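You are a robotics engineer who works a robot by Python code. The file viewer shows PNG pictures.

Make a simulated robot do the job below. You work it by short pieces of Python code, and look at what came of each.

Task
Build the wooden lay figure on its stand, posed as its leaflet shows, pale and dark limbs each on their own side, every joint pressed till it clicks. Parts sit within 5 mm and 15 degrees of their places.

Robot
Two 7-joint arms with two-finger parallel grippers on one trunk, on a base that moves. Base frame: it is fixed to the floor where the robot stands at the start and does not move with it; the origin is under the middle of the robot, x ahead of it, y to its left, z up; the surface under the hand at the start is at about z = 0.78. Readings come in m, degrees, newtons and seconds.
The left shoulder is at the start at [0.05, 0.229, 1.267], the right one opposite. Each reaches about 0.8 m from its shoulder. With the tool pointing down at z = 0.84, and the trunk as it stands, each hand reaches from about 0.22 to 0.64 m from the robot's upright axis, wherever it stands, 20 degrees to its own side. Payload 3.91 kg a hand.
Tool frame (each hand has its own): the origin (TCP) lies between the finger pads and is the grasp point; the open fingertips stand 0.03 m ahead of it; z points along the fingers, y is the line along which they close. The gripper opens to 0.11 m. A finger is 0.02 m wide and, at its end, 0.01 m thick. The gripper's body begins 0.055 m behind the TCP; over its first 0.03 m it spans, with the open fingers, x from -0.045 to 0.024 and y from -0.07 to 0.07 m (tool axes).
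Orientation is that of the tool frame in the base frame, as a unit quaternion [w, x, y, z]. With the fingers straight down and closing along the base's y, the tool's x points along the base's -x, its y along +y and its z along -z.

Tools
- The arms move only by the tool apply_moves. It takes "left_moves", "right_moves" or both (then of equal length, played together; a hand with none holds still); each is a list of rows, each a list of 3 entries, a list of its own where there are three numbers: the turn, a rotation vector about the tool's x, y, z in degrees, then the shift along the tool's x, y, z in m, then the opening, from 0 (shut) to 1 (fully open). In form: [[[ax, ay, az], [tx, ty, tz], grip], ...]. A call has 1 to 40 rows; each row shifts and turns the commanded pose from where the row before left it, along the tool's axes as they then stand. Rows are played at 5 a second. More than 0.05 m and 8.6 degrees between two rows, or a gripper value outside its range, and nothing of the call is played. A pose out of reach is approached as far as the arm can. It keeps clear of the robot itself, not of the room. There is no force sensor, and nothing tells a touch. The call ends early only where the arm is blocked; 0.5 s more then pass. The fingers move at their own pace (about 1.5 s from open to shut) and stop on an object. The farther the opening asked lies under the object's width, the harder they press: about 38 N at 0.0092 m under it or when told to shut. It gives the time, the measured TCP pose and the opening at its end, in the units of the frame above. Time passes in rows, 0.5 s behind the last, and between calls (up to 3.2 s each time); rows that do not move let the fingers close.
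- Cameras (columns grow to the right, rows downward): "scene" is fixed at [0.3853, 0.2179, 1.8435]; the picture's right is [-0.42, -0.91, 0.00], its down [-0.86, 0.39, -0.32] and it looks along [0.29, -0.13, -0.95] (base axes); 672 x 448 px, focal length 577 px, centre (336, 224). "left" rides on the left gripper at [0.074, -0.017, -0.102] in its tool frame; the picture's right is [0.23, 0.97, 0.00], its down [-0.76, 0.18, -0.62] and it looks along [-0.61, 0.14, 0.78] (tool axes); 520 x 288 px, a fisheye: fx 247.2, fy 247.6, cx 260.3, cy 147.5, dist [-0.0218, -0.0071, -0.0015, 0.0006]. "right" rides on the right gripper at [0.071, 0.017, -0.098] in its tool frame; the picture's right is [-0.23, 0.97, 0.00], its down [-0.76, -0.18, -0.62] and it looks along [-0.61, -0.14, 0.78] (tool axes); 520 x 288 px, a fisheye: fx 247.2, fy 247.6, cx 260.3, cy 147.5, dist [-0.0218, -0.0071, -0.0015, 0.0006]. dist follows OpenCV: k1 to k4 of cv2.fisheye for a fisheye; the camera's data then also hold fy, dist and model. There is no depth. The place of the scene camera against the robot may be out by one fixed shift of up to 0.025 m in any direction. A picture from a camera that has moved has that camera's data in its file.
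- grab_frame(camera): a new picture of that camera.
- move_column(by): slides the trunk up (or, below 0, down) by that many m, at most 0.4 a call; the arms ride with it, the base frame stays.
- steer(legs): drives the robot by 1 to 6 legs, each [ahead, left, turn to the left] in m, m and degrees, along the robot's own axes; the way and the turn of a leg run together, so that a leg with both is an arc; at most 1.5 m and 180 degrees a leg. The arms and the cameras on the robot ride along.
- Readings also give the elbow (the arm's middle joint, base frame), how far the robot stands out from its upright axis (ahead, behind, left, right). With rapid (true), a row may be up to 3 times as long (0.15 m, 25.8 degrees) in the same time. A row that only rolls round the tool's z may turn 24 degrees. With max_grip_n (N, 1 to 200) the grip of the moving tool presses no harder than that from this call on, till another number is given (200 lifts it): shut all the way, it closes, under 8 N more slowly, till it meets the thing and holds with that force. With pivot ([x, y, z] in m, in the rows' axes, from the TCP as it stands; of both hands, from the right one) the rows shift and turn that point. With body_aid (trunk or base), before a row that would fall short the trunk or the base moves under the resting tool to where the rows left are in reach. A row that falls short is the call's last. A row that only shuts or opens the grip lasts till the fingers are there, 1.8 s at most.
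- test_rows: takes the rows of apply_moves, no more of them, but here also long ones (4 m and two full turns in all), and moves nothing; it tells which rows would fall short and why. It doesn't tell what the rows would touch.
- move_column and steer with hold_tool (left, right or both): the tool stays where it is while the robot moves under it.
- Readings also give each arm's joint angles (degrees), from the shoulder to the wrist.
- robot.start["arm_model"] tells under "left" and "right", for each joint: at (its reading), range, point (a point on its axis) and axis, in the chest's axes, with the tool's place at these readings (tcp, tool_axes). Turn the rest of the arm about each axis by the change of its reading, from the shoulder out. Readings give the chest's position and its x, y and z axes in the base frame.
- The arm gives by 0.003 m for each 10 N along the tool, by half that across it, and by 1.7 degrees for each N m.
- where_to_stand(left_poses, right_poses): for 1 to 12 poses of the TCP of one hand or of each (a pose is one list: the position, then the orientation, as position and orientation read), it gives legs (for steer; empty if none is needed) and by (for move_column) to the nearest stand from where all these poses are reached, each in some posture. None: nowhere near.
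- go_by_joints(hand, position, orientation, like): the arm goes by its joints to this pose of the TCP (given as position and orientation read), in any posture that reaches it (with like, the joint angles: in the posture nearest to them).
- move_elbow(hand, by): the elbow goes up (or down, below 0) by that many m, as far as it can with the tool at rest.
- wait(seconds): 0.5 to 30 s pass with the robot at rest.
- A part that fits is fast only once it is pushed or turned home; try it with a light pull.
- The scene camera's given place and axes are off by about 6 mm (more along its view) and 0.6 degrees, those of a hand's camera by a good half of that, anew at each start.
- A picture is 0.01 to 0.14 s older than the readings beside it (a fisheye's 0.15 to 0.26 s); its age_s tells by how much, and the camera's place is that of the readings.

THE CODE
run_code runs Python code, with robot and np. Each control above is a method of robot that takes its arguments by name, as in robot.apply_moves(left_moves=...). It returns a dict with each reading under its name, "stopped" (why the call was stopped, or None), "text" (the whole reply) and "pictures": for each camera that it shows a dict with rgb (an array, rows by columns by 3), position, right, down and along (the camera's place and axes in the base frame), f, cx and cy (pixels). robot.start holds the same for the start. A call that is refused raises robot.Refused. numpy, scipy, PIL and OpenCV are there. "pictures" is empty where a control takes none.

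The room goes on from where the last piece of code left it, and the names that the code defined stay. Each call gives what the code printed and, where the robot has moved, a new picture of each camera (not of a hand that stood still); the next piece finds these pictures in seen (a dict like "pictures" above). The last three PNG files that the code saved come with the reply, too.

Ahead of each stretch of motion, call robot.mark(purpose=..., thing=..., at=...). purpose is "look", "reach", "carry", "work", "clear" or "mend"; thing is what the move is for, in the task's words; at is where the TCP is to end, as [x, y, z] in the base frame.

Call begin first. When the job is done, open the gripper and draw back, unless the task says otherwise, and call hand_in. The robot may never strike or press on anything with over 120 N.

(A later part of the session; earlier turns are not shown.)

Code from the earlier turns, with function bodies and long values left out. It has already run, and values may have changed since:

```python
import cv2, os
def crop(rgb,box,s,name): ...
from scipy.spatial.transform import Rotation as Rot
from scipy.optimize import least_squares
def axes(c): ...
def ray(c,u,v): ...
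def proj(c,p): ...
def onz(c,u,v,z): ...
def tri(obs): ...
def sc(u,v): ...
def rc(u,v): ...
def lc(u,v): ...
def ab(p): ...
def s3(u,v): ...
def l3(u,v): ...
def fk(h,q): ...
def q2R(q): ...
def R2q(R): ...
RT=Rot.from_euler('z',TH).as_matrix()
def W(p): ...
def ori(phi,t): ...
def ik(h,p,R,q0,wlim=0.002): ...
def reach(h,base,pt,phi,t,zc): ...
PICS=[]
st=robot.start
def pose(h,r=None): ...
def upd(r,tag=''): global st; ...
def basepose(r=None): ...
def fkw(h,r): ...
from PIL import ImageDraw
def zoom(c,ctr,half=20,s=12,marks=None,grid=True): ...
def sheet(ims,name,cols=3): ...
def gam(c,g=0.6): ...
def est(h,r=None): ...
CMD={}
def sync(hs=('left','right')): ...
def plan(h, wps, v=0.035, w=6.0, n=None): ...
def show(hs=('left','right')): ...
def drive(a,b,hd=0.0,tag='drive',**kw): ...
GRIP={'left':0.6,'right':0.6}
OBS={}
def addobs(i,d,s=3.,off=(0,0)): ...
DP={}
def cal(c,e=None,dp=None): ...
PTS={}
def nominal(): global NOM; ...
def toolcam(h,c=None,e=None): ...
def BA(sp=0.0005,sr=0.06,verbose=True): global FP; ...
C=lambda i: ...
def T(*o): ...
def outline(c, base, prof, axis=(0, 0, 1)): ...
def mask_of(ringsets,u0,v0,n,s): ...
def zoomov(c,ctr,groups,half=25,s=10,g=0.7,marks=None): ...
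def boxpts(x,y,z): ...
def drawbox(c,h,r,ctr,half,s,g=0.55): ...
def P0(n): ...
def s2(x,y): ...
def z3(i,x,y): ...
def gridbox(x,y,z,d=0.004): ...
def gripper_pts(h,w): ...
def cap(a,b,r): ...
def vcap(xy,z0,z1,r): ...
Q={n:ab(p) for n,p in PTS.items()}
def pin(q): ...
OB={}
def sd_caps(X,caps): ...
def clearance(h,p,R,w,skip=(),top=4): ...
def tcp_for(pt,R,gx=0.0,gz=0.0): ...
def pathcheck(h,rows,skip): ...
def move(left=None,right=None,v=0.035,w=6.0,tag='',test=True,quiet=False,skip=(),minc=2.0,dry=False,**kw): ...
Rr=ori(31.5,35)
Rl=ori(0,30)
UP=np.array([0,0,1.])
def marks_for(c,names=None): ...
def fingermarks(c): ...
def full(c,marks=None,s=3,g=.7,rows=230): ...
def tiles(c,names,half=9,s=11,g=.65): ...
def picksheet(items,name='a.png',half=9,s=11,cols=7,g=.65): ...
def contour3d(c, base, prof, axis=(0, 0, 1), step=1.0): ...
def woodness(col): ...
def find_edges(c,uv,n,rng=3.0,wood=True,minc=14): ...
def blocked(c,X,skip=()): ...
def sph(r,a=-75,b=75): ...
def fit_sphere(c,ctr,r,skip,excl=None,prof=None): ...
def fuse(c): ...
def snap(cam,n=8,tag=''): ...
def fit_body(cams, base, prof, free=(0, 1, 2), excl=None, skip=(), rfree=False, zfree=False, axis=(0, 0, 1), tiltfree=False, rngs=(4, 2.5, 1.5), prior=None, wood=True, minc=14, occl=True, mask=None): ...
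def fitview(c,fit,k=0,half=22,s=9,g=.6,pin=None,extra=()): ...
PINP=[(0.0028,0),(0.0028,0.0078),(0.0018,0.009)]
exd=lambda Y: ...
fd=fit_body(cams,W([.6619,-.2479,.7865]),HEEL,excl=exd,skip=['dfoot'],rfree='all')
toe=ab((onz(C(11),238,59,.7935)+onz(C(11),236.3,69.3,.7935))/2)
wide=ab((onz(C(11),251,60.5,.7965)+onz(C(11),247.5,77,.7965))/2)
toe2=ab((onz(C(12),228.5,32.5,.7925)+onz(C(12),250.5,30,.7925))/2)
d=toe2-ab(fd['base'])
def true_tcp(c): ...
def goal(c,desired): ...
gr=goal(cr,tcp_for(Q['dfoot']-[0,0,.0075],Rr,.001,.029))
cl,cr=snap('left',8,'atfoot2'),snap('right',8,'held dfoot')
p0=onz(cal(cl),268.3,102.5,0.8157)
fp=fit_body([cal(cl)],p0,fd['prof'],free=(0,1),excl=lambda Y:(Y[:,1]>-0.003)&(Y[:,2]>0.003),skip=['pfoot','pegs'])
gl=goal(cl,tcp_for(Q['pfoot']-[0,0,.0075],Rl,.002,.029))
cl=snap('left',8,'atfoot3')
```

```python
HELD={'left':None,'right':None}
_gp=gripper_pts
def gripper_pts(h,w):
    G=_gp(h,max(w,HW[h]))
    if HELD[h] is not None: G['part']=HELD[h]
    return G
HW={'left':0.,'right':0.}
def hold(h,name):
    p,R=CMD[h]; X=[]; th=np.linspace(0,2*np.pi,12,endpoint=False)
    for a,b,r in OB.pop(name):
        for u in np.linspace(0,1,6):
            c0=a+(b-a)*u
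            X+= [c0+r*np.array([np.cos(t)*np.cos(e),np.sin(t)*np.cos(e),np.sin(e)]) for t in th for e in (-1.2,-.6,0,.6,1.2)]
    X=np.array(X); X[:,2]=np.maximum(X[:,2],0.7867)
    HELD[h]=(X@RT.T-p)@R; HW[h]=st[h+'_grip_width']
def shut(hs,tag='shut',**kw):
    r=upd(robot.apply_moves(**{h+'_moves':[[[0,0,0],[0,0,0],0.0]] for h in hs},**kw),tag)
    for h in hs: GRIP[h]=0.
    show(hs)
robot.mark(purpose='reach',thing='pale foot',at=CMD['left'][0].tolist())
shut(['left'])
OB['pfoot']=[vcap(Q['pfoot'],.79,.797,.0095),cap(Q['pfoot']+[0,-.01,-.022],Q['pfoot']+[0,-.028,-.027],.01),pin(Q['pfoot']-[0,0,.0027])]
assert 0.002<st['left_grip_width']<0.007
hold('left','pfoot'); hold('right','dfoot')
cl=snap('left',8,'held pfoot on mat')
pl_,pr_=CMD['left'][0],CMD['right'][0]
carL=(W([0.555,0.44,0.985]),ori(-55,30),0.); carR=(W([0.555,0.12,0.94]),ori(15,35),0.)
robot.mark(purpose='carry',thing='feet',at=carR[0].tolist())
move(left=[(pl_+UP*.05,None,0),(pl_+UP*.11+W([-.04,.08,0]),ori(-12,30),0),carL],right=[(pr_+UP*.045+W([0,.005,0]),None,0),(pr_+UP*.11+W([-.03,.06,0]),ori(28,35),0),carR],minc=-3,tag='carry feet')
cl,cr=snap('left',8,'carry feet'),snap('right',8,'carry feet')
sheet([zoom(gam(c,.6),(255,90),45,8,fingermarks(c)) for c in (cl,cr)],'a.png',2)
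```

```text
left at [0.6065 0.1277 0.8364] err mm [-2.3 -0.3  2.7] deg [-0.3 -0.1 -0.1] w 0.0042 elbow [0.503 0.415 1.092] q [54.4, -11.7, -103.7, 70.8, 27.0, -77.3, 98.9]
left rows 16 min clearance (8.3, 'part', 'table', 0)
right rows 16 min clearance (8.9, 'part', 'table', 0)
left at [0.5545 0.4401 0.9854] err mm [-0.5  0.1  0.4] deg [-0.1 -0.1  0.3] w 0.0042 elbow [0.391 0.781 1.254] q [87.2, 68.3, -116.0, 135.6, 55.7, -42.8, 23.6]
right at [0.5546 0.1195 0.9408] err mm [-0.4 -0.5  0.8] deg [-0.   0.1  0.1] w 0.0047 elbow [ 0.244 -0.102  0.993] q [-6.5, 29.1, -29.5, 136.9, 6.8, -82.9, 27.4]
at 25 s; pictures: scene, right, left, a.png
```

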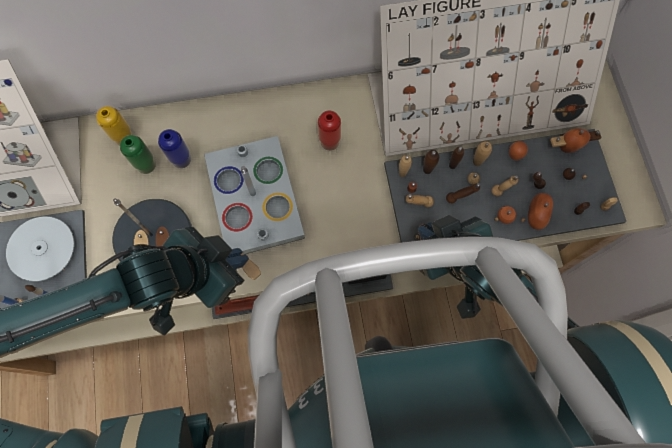

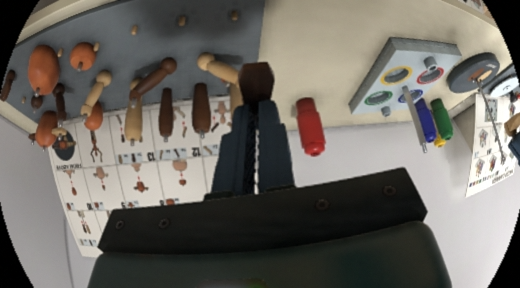

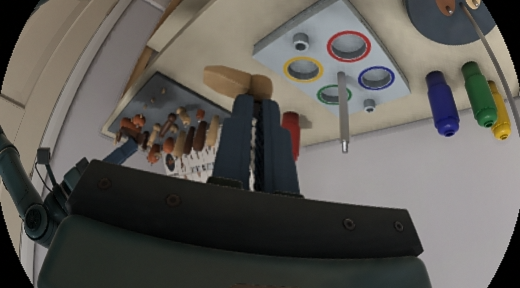

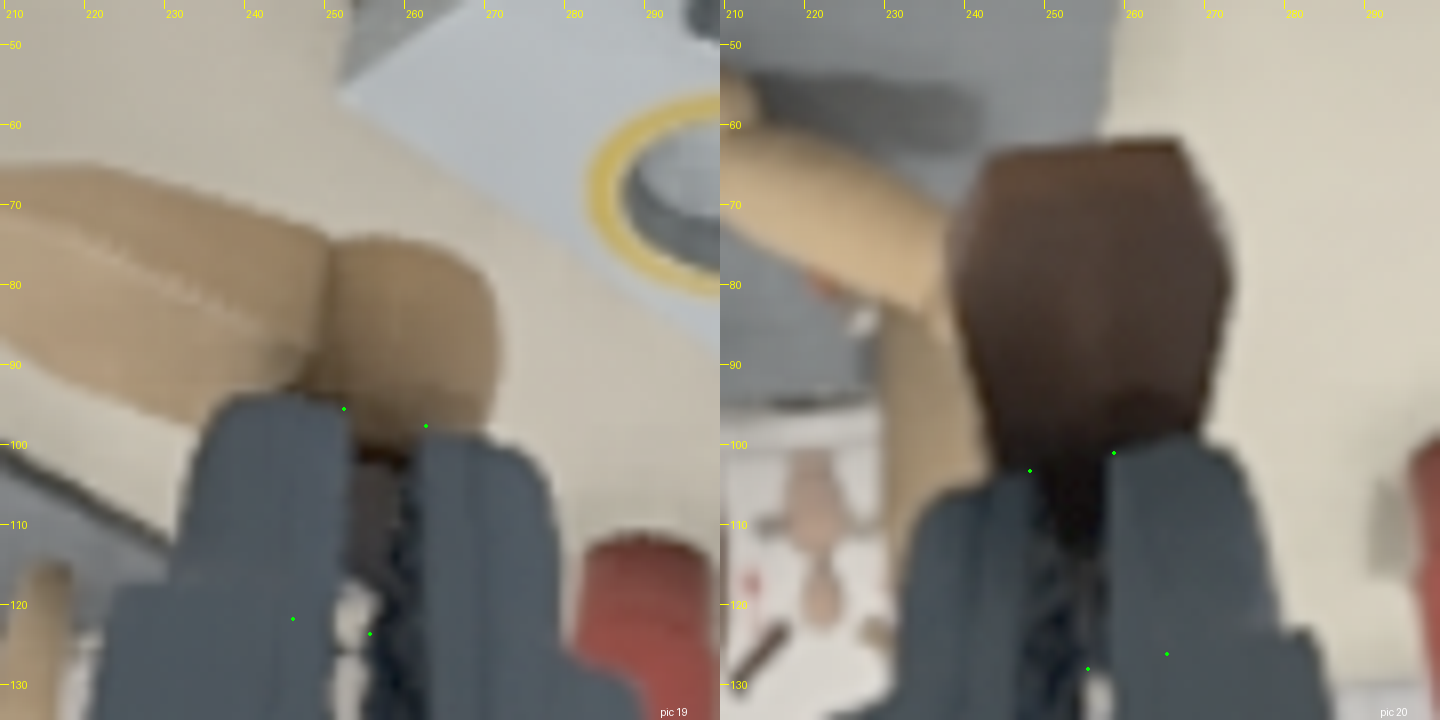

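```python
for uv in [(440,118),(478,85),(462,245),(448,140)]: print(uv,ab(onz(C(1),*uv,0.0)))
print('brush1',T((0,58,297),(1,280+806/7-.5,130+335/7-.5)),T((0,28,288),(1,280+905/7-.5,130+565/7-.5)))
print('brush2',T((0,22,305),(1,280+890/7-.5,130+380/7-.5)))
print('post',T((19,345.5,150),z3(7,1243,617),(20,424.5,150)))
sheet([zoom(gam(PICS[19],.7),(470,45),50,7),zoom(gam(PICS[20],.7),(475,105),55,6),zoom(gam(PICS[1],.7),(450,170),70,5),zoom(gam(PICS[3],.7),(450,170),70,5)],'a.png',2)
```

```text
(440, 118) [0.3901 1.7004 0.    ]
(478, 85) [-0.0256  1.8178  0.    ]
(462, 245) [1.4627 4.8065 0.    ]
(448, 140) [0.4647 1.964  0.    ]
brush1 (array([0.5872, 0.7791, 0.7984]), np.float64(2.6)) (array([0.5833, 0.774 , 0.9137]), np.float64(0.0))
brush2 (array([0.5846, 0.8422, 0.799 ]), np.float64(1.7))
post (array([0.731 , 0.4117, 0.9226]), np.float64(0.7))
at 25 s; pictures: a.png
```

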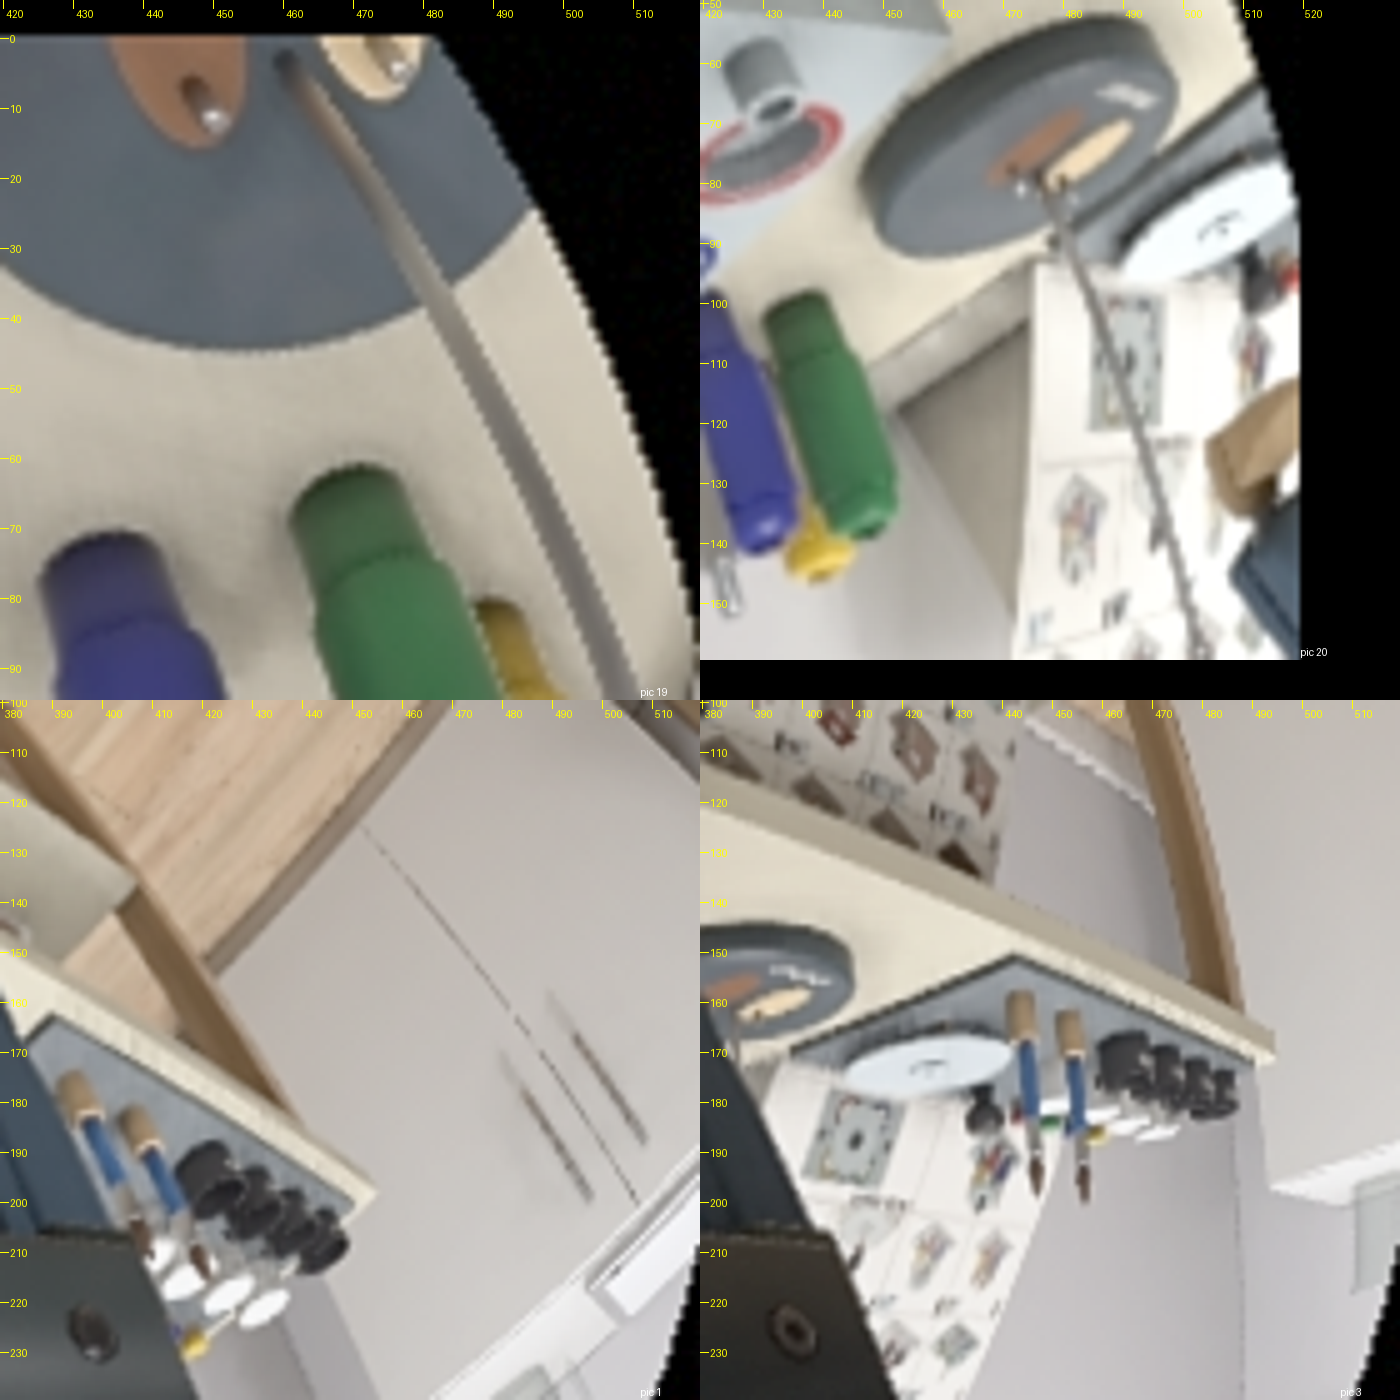

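```python
b1=T((3,446.7,198.5),(1,409.5,211),(0,27,287)); b2=T((3,456.3,200),(1,421,215)); print(b1,b2)
dp_=T((19,450,11.5),(20,473,80.7),z3(5,1402,303)); pp_=T((19,476.5,4.5),(20,481.5,82.5),z3(5,1441,316)); print(dp_,pp_)
OB['brushes']=[vcap((.585,.777),.79,.92,.012),vcap((.585,.84),.79,.92,.012)]
OB['post']=[vcap((.731,.4117),.79,.92,.007),vcap((.643,.40),.79,.82,.013)]
ROD=(dp_[0][:2]+pp_[0][:2])/2; OB['rod']=[vcap(ROD,.79,.985,.0035)]
OB['bottles']=[vcap(xy,.79,.88,.022) for xy in [(.835,.015),(.83,.53),(.82,.615),(.90,.64)]]
assert b1[0][2]<0.925
robot.mark(purpose='carry',thing='feet to the stand',at=W([0.555,0.45,0.94]).tolist())
drive(0.21,0.60)
cl,cr=snap('left',8,'stand0'),snap('right',8,'stand0'); cs=snap('scene',4,'stand0')
sheet([full(cl,rows=200),full(cr,rows=200)],'a.png',1)
```

```text
(array([0.584 , 0.7767, 0.9138]), np.float64(0.8)) (array([0.5826, 0.8413, 0.9129]), np.float64(0.1))
(array([0.6798, 0.5886, 0.8084]), np.float64(0.4)) (array([0.6784, 0.6281, 0.8094]), np.float64(0.7))
base [0.2099 0.6015 1.2695] 0.23835634604113545 [0.3562, 0.5258, -14.9] [0.386, 0.295, 0.576, 0.44]
at 29 s; pictures: scene, right, left, a.png
```

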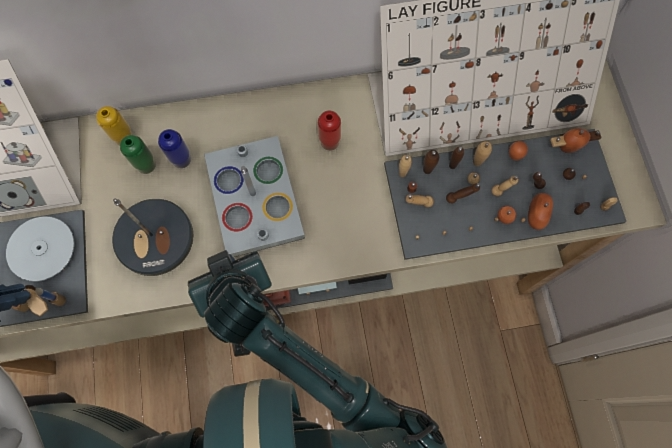

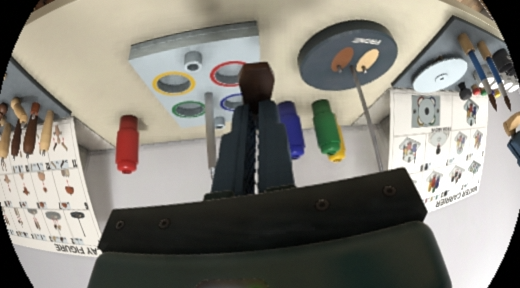

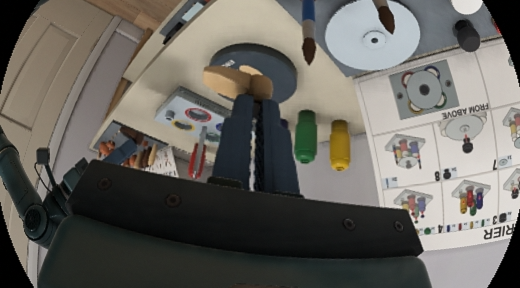

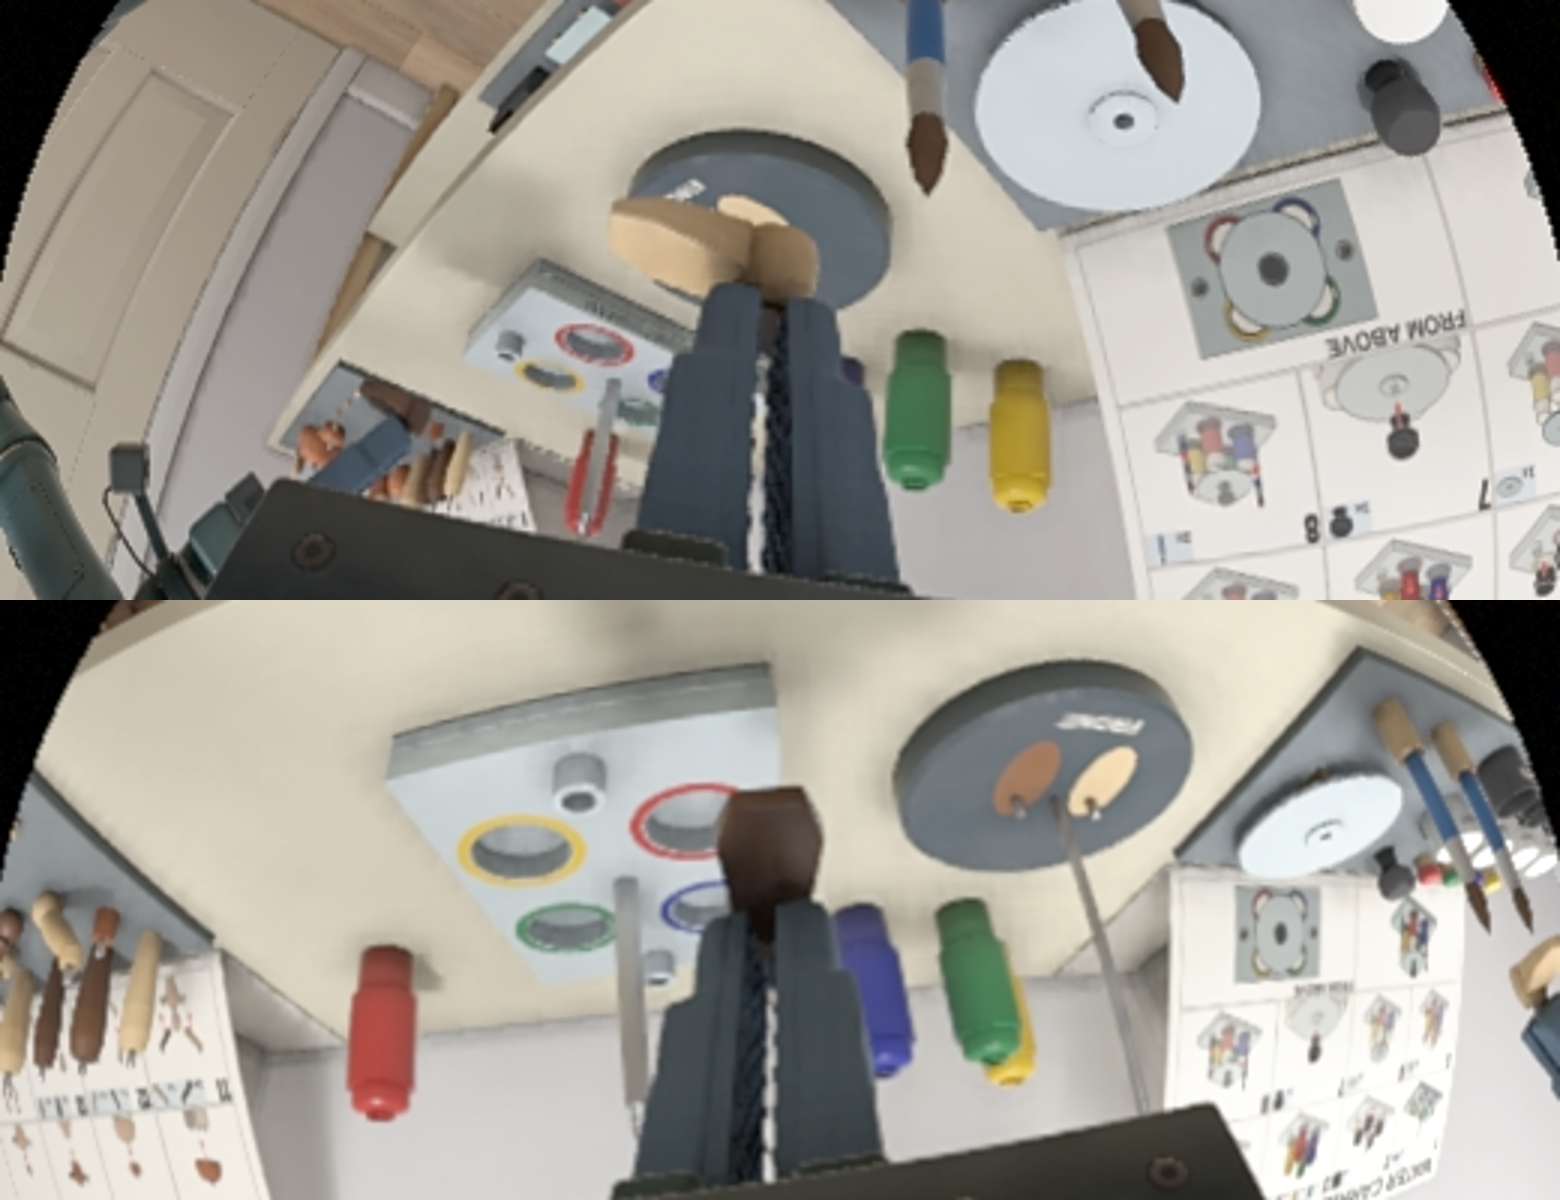

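```python
print(cl['id'],cr['id'],cs['id'])
PTS['sd']=W(dp_[0]); PTS['sp']=W(pp_[0]); PTS['rodb']=W([ROD[0],ROD[1],.80])
ims=[zoom(gam(PICS[i],.8),proj(C(i),PTS['rodb']),hf,s) for i,hf,s in ((22,22,11),(19,22,11),(20,15,16),(5,15,16),(23,18,13),(1,15,16))]
sheet(ims,'a.png')
```

```text
21 22 23
at 29 s; pictures: a.png
```

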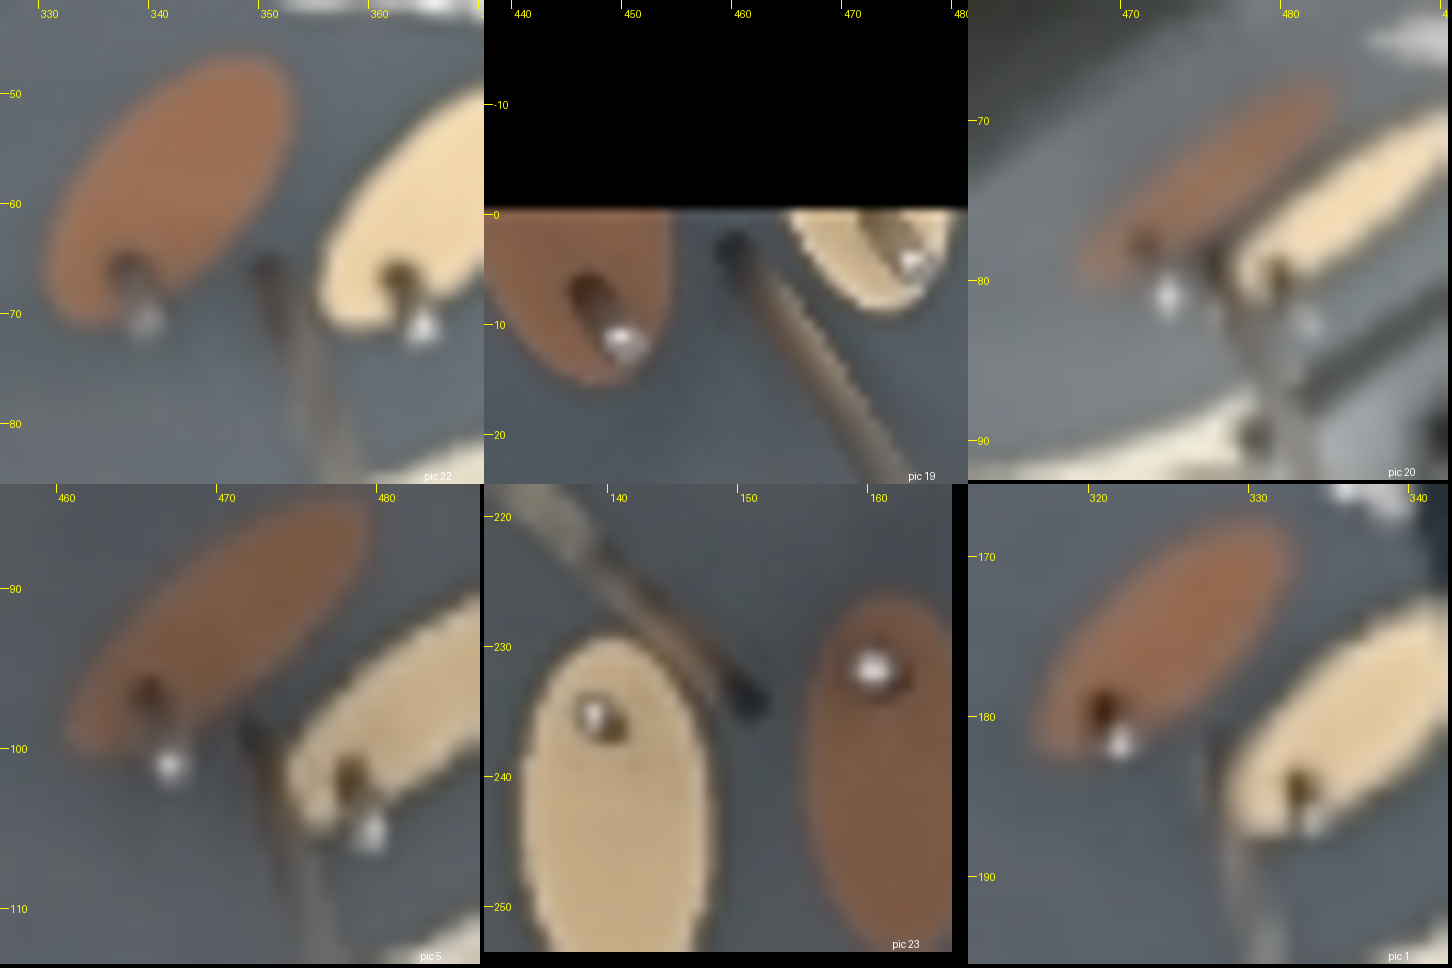

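```python
def put(i,**d):
    for n,uv in d.items(): OBS[(i,n)]=np.array(uv,float)
put(22,sd=(340,70.8),sdb=(338.3,66.2),sp=(365,71.3),spb=(362.7,67),rodb=(350.7,66.4))
put(19,sd=(450.3,11.7),sdb=(447,7.2),sp=(476.8,4.5),rodb=(460.2,3.3))
put(20,sd=(473,81),sdb=(471.5,77.9),sp=(481.7,82.5),spb=(479.8,79.7),rodb=(475.8,78.8))
put(5,sd=(467,101),sdb=(465.8,96.9),sp=(479.6,105.2),spb=(478.4,101.8),rodb=(472.2,99.2))
put(0,sd=(160.4,231.8),sdb=(162.2,232.6),sp=(139.2,235.3),spb=(140.4,236.4),rodb=(151,234.3))
put(1,sd=(322,181.8),sdb=(321,179.6),sp=(334,186.5),spb=(333.2,184.4))
BA()
for n in ('sd','sdb','sp','spb','rodb'): print(n,ab(PTS[n]))
# feet in the tool frames
def on_plane(c,uv,p0,n):
    d=ray(c,*uv); return c['position']+d*((p0-c['position'])@n)/(d@n)
def up_t(t): return np.array([-np.sin(np.radians(t)),0,-np.cos(np.radians(t))])
for h,i,f,t in (('right',14,fd,35),('right',16,fd,35),('left',17,fp,30),('left',18,fp,30)):
    c=PICS[i]; print(h,i,c['R'].T@(f['base']-c['tcp']),c['R'].T@UP)
tcL=toolcam('left',PICS[19]); tcR=toolcam('right',PICS[20])
BL=np.array([.002,0,.029])-up_t(30)*.0215; BR=np.array([.001,0,.029])-up_t(35)*.0215; print(BL,BR)
fL=fit_body([tcL],BL,fd['prof'],axis=up_t(30),occl=False,prior=(.003,.003,.003),mask=lambda c,X,uv,n:(uv[:,0]>252)&(uv[:,1]<96)); print(fL['base'],fL['n'],fL['sd'])
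toe=[on_plane(tcR,uv,BR,up_t(35))-BR for uv in [(243.3,63.7),(266.8,61.7)]]; print(toe,np.linalg.norm(toe[0]-toe[1]),np.linalg.norm(np.mean(toe,0)))
sheet([zoomov(tcL,(240,85),[[outline(tcL,fL['base'],fd['prof'],up_t(30))]],42,8,.6),zoomov(tcR,(255,85),[[outline(tcR,BR,fd['prof'],up_t(35))]],42,8,.5)],'a.png',2)
```

```text
left [ 3.69 -0.41 -3.33] [-0.15  0.18 -0.11] sd [0.3  0.8  0.78] [0.12 0.08 0.06]
right [  2.15  -1.55 -13.24] [-0.09  0.07 -0.18] sd [0.36 0.88 0.84] [0.14 0.1  0.07]
scene [-0.91  8.03  4.5 ] [-0.52 -0.42 -0.12] sd [4.82 8.5  1.84] [0.45 0.24 0.07]
finger [0.0097 0.0282 0.0011 0.0002] [[-0.5, -0.3], [0.4, 0.3], [0.1, 0.3], [-0.0, -0.4], [-0.6, -0.4], [0.3, 0.1], [-0.0, 0.5], [0.0, 0.1], [-0.3, 0.4], [0.3, -0.6], [-0.2, -0.9], [-0.0, 1.0], [-0.2, -0.1], [-0.0, 0.0], [-0.0, -0.1], [0.3, -0.1], [0.3, -0.0]]
0 scene rms 0.26 [-0.  0. -0.] [0. 0. 0.] []
1 left rms 0.31 [-0.1   0.24  0.36] [ 0.01 -0.01  0.04] []
2 right rms 0.29 [ 0.24 -0.22  0.1 ] [-0.01 -0.   -0.01] [('dupper', [0.7, 0.8])]
5 left rms 0.32 [-0.36 -0.05  0.65] [-0.01 -0.02 -0.08] [('dupper', [-0.6, 0.7]), ('pshin', [0.9, -0.4])]
6 right rms 0.19 [-0.29  0.07 -0.14] [ 0.03  0.02 -0.02] []
7 left rms 0.35 [0.44 0.44 0.04] [-0.   -0.    0.04] [('pfore', [-0.0, 1.0]), ('pthigh', [0.1, -1.1])]
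8 right rms 0.29 [ 0.22 -0.05 -0.31] [-0.02 -0.01  0.03] []
10 right rms 0.24 [ 0.13  0.39 -0.05] [-0.01  0.01  0.02] []
11 left rms 0.37 [ 0.09  0.02 -1.12] [ 0.08  0.01 -0.  ] [('pforeB', [0.1, 1.0])]
12 right rms 0.44 [-0.29 -0.27  0.91] [ 0.04 -0.05 -0.01] [('headB', [-0.3, 1.2])]
19 left rms 0.22 [0.07 0.03 0.03] [ 0.   -0.01  0.  ] []
20 right rms 0.15 [ 0.05 -0.01  0.07] [ 0.01 -0.01 -0.01] []
22 right rms 0.16 [-0.19 -0.63 -0.66] [-0.04  0.05 -0.04] []
sd [0.6801 0.5905 0.8095]
sdb [0.6798 0.5897 0.8016]
sp [0.679  0.6303 0.8099]
spb [0.6795 0.6299 0.8021]
rodb [0.6797 0.6099 0.8014]
right 14 [0.012  0.0001 0.0468] [-0.5742 -0.0042 -0.8187]
right 16 [0.0138 0.0022 0.0465] [-0.5745 -0.0011 -0.8185]
left 17 [ 0.0119 -0.0012  0.0483] [-0.5002 -0.0032 -0.8659]
left 18 [ 0.012  -0.0002  0.0505] [-0.5014 -0.0045 -0.8652]
[0.0127 0.     0.0476] [0.0133 0.     0.0466]
[0.0124 0.0002 0.0479] [37] [0.8  0.12 1.94]
[array([ 0.0219, -0.0001, -0.0154]), array([ 0.0194,  0.0135, -0.0136])] 0.014011308729331753 0.026122407584643435
at 29 s; pictures: a.png
```

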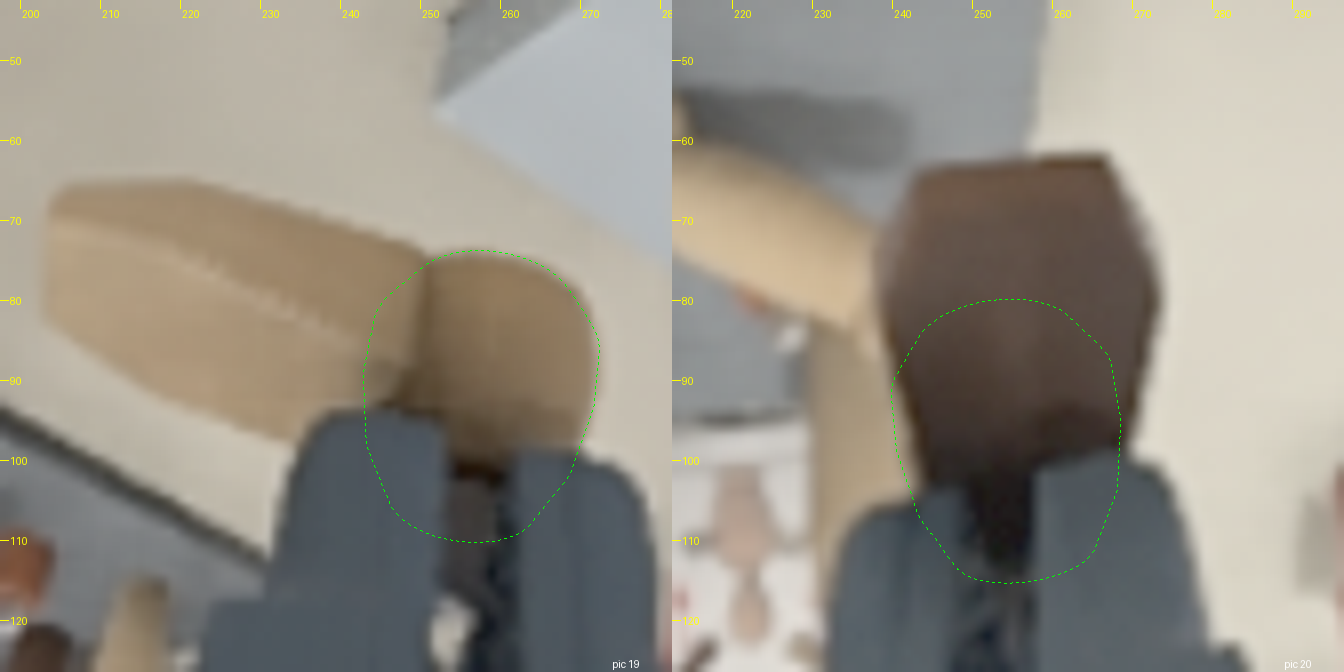

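```python
toe=[on_plane(tcL,uv,fL['base']+up_t(30)*.0068,up_t(30))-fL['base'] for uv in [(203.7,70),(203,81.3)]]; tm=np.mean(toe,0); hx=np.array([np.cos(np.radians(30)),0,-np.sin(np.radians(30))])
print('pale toe',tm@hx,tm[1],np.degrees(np.arctan2(tm@hx,-tm[1])))
SD=ab((PTS['sd']+PTS['sdb'])/2)[:2]; SP=ab((PTS['sp']+PTS['spb'])/2)[:2]; ROD=(SD+SP)/2; ZS=0.8015; print(SD,SP,ROD)
OB['rod']=[vcap(ROD,.79,.985,.0031)]
INH={'left':(fL['base'],up_t(30)),'right':(np.array([.0125,0,.0465]),up_t(35))}
def tcp_place(h,R,pt): return W(pt)-R@INH[h][0]
Rr=ori(12,35); hov=tcp_place('right',Rr,[*SD,0.826])
Rlw=ori(-90,30); wl=tcp_place('left',Rlw,[0.615,0.705,0.885])
robot.mark(purpose='carry',thing='dark foot',at=hov.tolist())
move(left=[(wl+W([-.015,.0,.045]),ori(-75,30),0),(wl,Rlw,0)],right=[(hov+W([-.035,-.03,.045]),Rr,0),(hov,Rr,0)],v=0.025,tag='hover dfoot')
cl,cr=snap('left',8,'hover dfoot'),snap('right',8,'hover dfoot')
def heldworld(h,c=None):
    p,R=(true_tcp(c),c['R']) if c is not None else est(h)
    return p+R@INH[h][0],R@INH[h][1]
RODP=[(0.003,0),(0.003,0.17)]; PINS=[(0.0027,0),(0.0027,0.007),(0.0018,0.0082)]
def standov(c): return [outline(c,W([*ROD,ZS]),[(0.003,z) for z in np.linspace(0,.17,8)]),outline(c,W([*SD,ZS]),PINS),outline(c,W([*SP,ZS]),PINS)]
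b,ax=heldworld('right',cr)
sheet([zoomov(cal(c),proj(cal(c),b-UP*.005),[[outline(cal(c),b,fd['prof'],ax)],standov(cal(c))],hf,s,.7) for c,hf,s in ((cl,30,12),(cr,51,7))],'a.png',2)
```

```text
pale toe 0.0025997647086810458 -0.03625714364346681 4.101289717701732
[0.68   0.5901] [0.6793 0.6301] [0.6796 0.6101]
left rows 10 min clearance (15.3, 'part', 'brushes', 0)
right rows 10 min clearance (3.7, 'finger', 'rod', 9)
left at [0.6142 0.7168 0.9317] err mm [-0.6 -1.4 -1. ] deg [-0.1 -0.2  0. ] w 0.0042 elbow [0.483 1.043 1.234] q [84.0, 46.5, -115.4, 106.8, 97.1, -37.2, -39.5]
right at [0.6641 0.5868 0.87  ] err mm [ 0.2  0.1 -1.2] deg [0.1 0.1 0. ] w 0.0047 elbow [0.343 0.359 0.97 ] q [12.7, 4.3, -41.7, 98.1, -6.1, -74.6, 32.0]
at 31 s; pictures: scene, right, left, a.png
```

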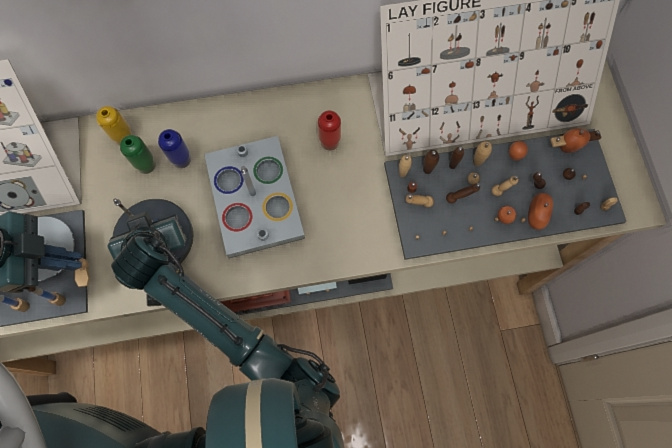

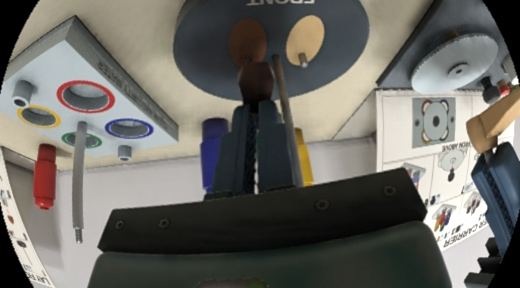

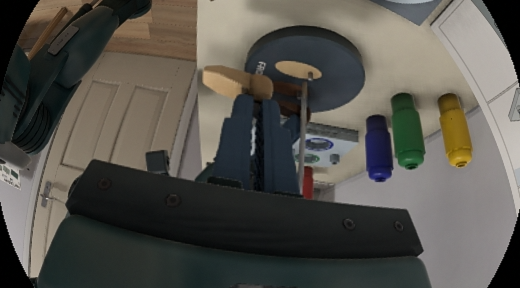

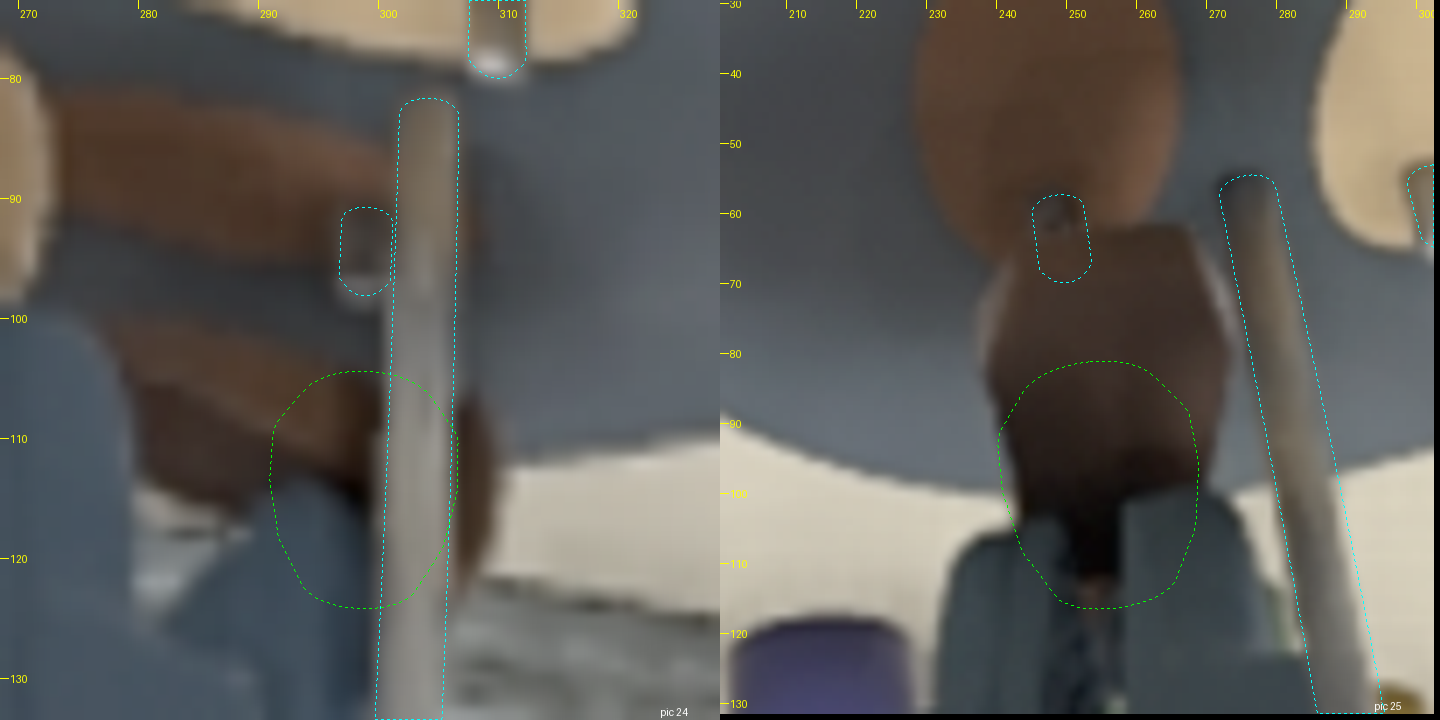

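```python
WEDGE=np.array([[f,s*w,z] for f,w,zs in ((0.0364,.0067,(.002,.0065)),(.0255,.0108,(0,.0098)),(.0068,.0078,(0,.015))) for s in (-1,1) for z in zs])
WE=[(0,1),(2,3),(0,2),(1,3),(0,4),(1,5),(2,6),(3,7),(4,5),(6,7),(4,8),(5,9),(6,10),(7,11)]
def footR(yaw,pitch=0,roll=0): return RT@Rot.from_euler('ZYX',[180+yaw,pitch,roll],degrees=True).as_matrix()
def footview(c,b,Rf,half=32,s=8,g=.55,ctr=None,extra=()):
    ctr=proj(c,b+Rf@[.012,0,.008]) if ctr is None else ctr
    im=zoomov(c,ctr,[[outline(c,b,fd['prof'],Rf[:,2])]]+list(extra),half,s,g); d=ImageDraw.Draw(im)
    uv=(proj(c,b+WEDGE@Rf.T)-np.round(ctr)+half+.5)*s
    for i,j in WE: d.line([*uv[i],*uv[j]],fill=(255,255,0))
    return im
ims=[footview(C(12),fd['base'],footR(28.5),38,7),footview(C(14),fd['base'],footR(28.5),38,7),footview(C(16),fd['base'],footR(20),38,7),footview(C(15),fp['base'],footR(88),38,7),footview(C(17),fp['base'],footR(88),38,7),footview(C(18),fp['base'],footR(88),38,7)]
sheet(ims,'a.png')
sheet([zoom(gam(cl,.45),(295,108),25,14),zoom(gam(PICS[21],.5),(128,135),18,19)],'b.png',2)
```

```text
at 31 s; pictures: a.png, b.png
```

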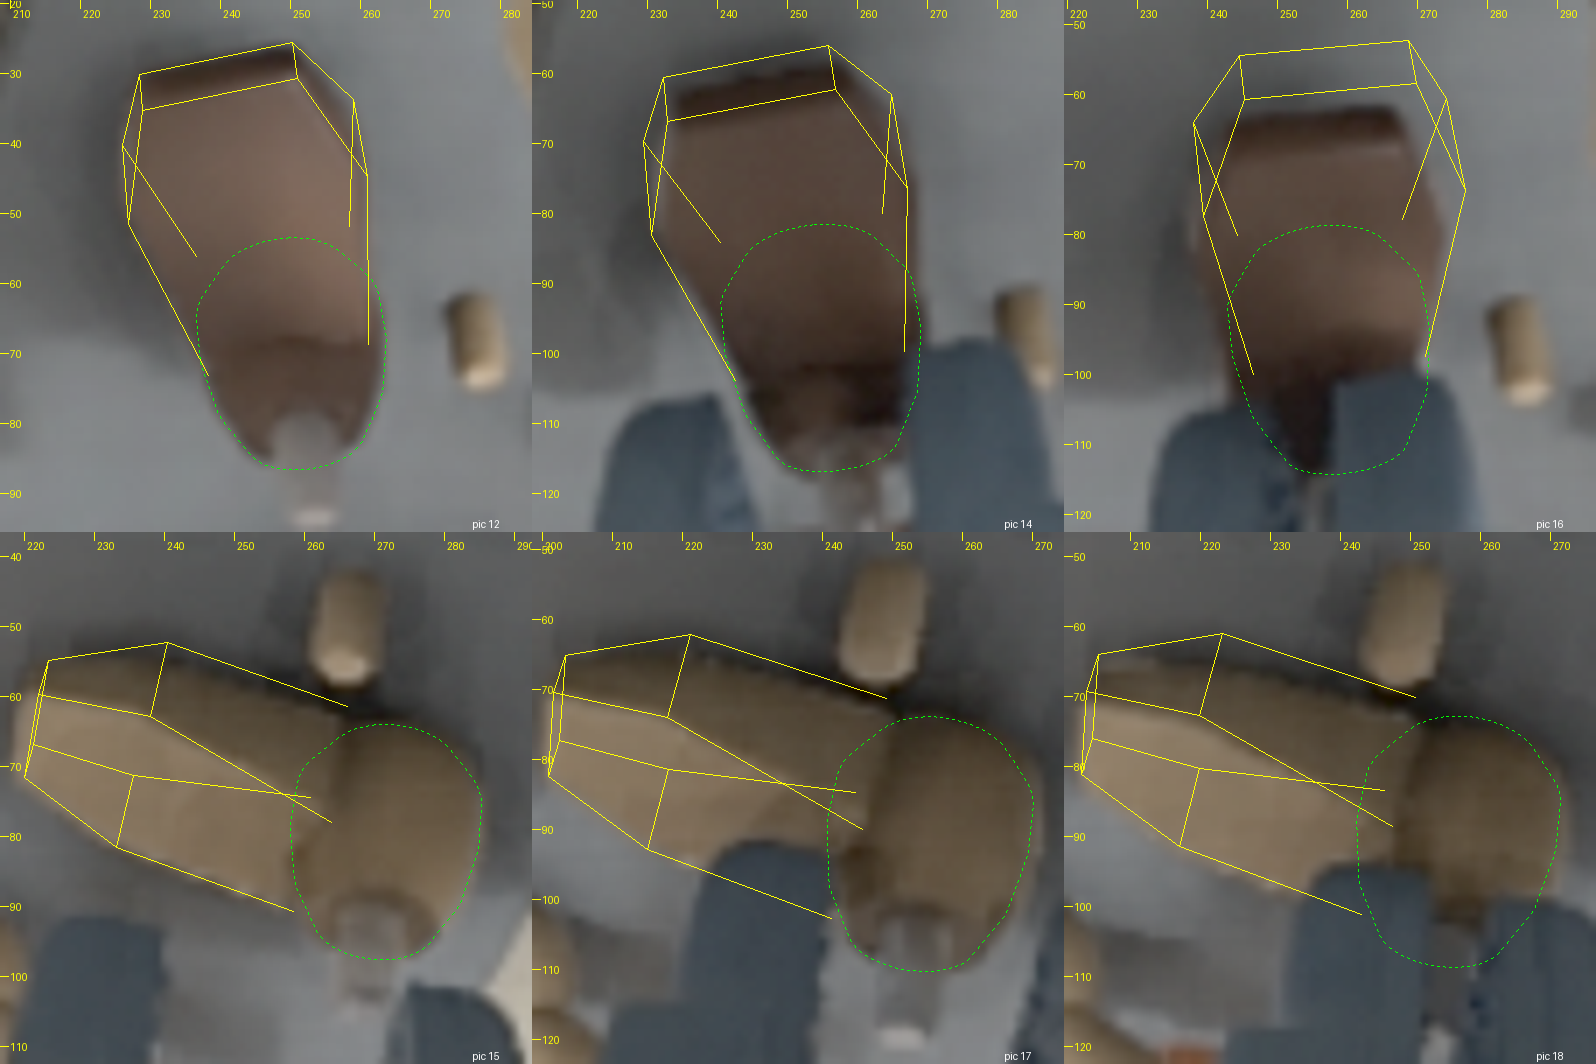

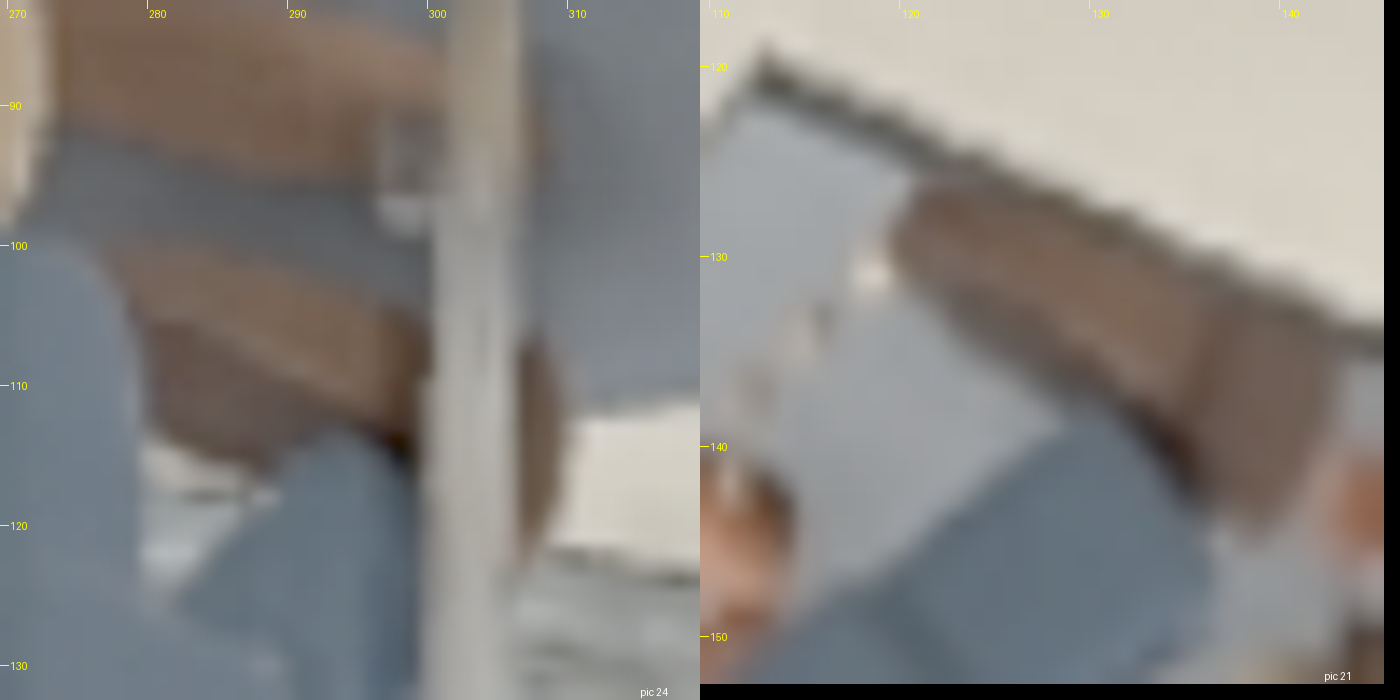

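```python
def hull_samples(c,V,step=1.0):
    w=V.mean(0)-c['position']; w/=np.linalg.norm(w); a1=np.cross(w,[.01,.02,1]); a1/=np.linalg.norm(a1); a2=np.cross(w,a1)
    Y=V-c['position']; g=np.c_[Y@a1,Y@a2]/(Y@w)[:,None]*c['f']
    h=cv2.convexHull(g.astype(np.float32),returnPoints=False)[:,0]; h=np.r_[h,h[0]]
    L=np.r_[0,np.cumsum(np.linalg.norm(np.diff(g[h],axis=0),axis=1))]; s=np.arange(0,L[-1],step)
    k=np.searchsorted(L,s,'right')-1; t=((s-L[k])/np.maximum(L[k+1]-L[k],1e-9))[:,None]
    X=V[h[k]]*(1-t)+V[h[k+1]]*t; uv=proj(c,X); tg=np.roll(uv,-1,0)-np.roll(uv,1,0); n=np.c_[tg[:,1],-tg[:,0]]; n/=np.linalg.norm(n,axis=1)[:,None]
    if ((uv-uv.mean(0))*n).sum()<0: n=-n
    return h[k],h[k+1],t,X,uv,n
def inside(poly,uv,m=0.):
    P_=poly.astype(np.float32).reshape(-1,1,2); return np.array([cv2.pointPolygonTest(P_,(float(u),float(v)),True)>-m for u,v in uv])
def rev(prof,n=36,sy=1.0):
    th=np.linspace(0,2*np.pi,n,endpoint=False); return np.vstack([np.c_[r*np.cos(th),sy*r*np.sin(th),np.full(n,z)] for r,z in prof])
def finger_hulls(p,R,w):
    return [boxpts((-.0098,.0098),(s*(w/2+.0008),s*(w/2+.0103)),(0,.0287))@R.T+p for s in (-1,1)]+[boxpts((-.0105,.0105),(s*(w/2+.0008),s*(w/2+.0145)),(-.055,0.0005))@R.T+p for s in (-1,1)]
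def fit_model(views,model,x0,sig,rngs=(4,2.5,1.5,1.2),wood=True,minc=12):
    # views: dicts with c (camera), optional occ (convex occluders, always in front), mask(uv), key; model(x,view)-> list of vertex arrays
    x0=np.array(x0,float); x=x0.copy(); sig=np.array(sig,float)
    for rng in rngs:
        E=[]
        for v in views:
            c=v['c']; Bs=model(x,v); S=[hull_samples(c,V) for V in Bs]; O=[hull_samples(c,V)[4] for V in v.get('occ',[])]; ee=[]
            for k,(i,j,t,X,uv,n) in enumerate(S):
                ok=np.ones(len(uv),bool)
                for m,s2 in enumerate(S):
                    if m!=k: ok&=~inside(s2[4],uv,1.0)
                for o in O: ok&=~inside(o,uv,2.0)
                if v.get('skip') is not None: ok&=~blocked(c,X,v['skip'])
                if v.get('mask'): ok&=v['mask'](uv)
                off,o2=find_edges(c,uv,n,rng,v.get('wood',wood),minc); ok&=o2
                ee.append((i[ok],j[ok],t[ok],(uv+n*off[:,None])[ok],n[ok]))
            E.append(ee)
        def f(y):
            xx=x0+y*sig; res=[]
            for v,ee in zip(views,E):
                for V,(i,j,t,e,n) in zip(model(xx,v),ee):
                    if len(i): res.append(((proj(v['c'],V[i]*(1-t)+V[j]*t)-e)*n).sum(1)/.35*v.get('w',1))
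            res=np.concatenate(res); res=np.sign(res)*np.sqrt(np.log1p(res**2))*.7
            return np.r_[res,y]
        s=least_squares(f,(x-x0)/sig); x=x0+s.x*sig
    sd=np.sqrt(np.diag(np.linalg.inv(s.jac.T@s.jac)))*sig
    return dict(x=x,sd=sd,edges=[np.vstack([e[3] for e in ee]) for ee in E],views=views,model=model,med=float(np.median(np.abs(s.fun))))
def modelview(F,k,half=None,size=480,g=.55,extra=None):
    v=F['views'][k]; c=v['c']; S=[hull_samples(c,V,.25)[4] for V in F['model'](F['x'],v)]; allp=np.vstack(S); ctr=(allp.max(0)+allp.min(0))/2
    half=half or int(np.ptp(allp,axis=0).max()/2+8); s=max(1,size//(2*half))
    im=zoomov(c,ctr,extra(c) if extra else [],half,s,g); d=ImageDraw.Draw(im); tr=lambda uv:(uv-np.round(ctr)+half+.5)*s
    for uv in S:
        for p in tr(uv)[::2]: d.point(tuple(p),fill='yellow')
    for x,y in tr(F['edges'][k]): d.ellipse([x-1,y-1,x+1,y+1],fill='red')
    return im
def wedge(s): return np.array([[f,sg*w,z] for f,w,z in ((s[0],s[1],s[2]),(s[0],s[1],s[3]),(s[4],s[5],0),(s[4],s[6],s[7]),(.004,s[8],0),(.004,s[8],s[9])) for sg in (-1,1)])
def heel(s): return rev([(s[10],0),(s[11],.004),(s[12],.009),(s[13],.015),(s[14],.02)])
FS0=np.array([.0364,.0067,.002,.0065,.0255,.009,.0108,.0098,.0076,.0158,.0075,.0094,.0094,.0083,.0058])
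def m_feet(x,v):
    o=x[15:19] if v['key']=='d' else x[19:23]; Rf=footR(o[3]); b=W(o[:3]+x[23+3*v['k']:26+3*v['k']])
    return [wedge(x)@Rf.T+b,heel(x)@Rf.T+b]
def own_occ(c): return finger_hulls(true_tcp(c),c['R'],c['grip'])
views=[dict(c=C(i),key=key,k=k,occ=own_occ(PICS[i]),skip=[]) for k,(i,key) in enumerate([(8,'d'),(10,'d'),(12,'d'),(14,'d'),(15,'p'),(17,'p')])]
FF=fit_model(views,m_feet,np.r_[FS0,ab(fd['base']),28.5,ab(fp['base']),88,np.zeros(18)],np.r_[[.001]*15,.002,.002,.001,3,.002,.002,.001,3,[.0005]*18],rngs=(3,2,1.5))
print(FF['x'][:15],FF['x'][15:23],FF['med']); FS=FF['x'][:15]
sheet([modelview(FF,k,size=420) for k in range(6)],'a.png')
```

```text
[0.0373 0.0068 0.0024 0.005  0.027  0.0094 0.0113 0.0075 0.007  0.0152 0.0082 0.0097 0.0095 0.0079 0.0052] [ 0.6618 -0.2481  0.7879 27.8779  0.6198  0.1276  0.7887 89.3621] 0.3477333973098118
at 31 s; pictures: a.png
```

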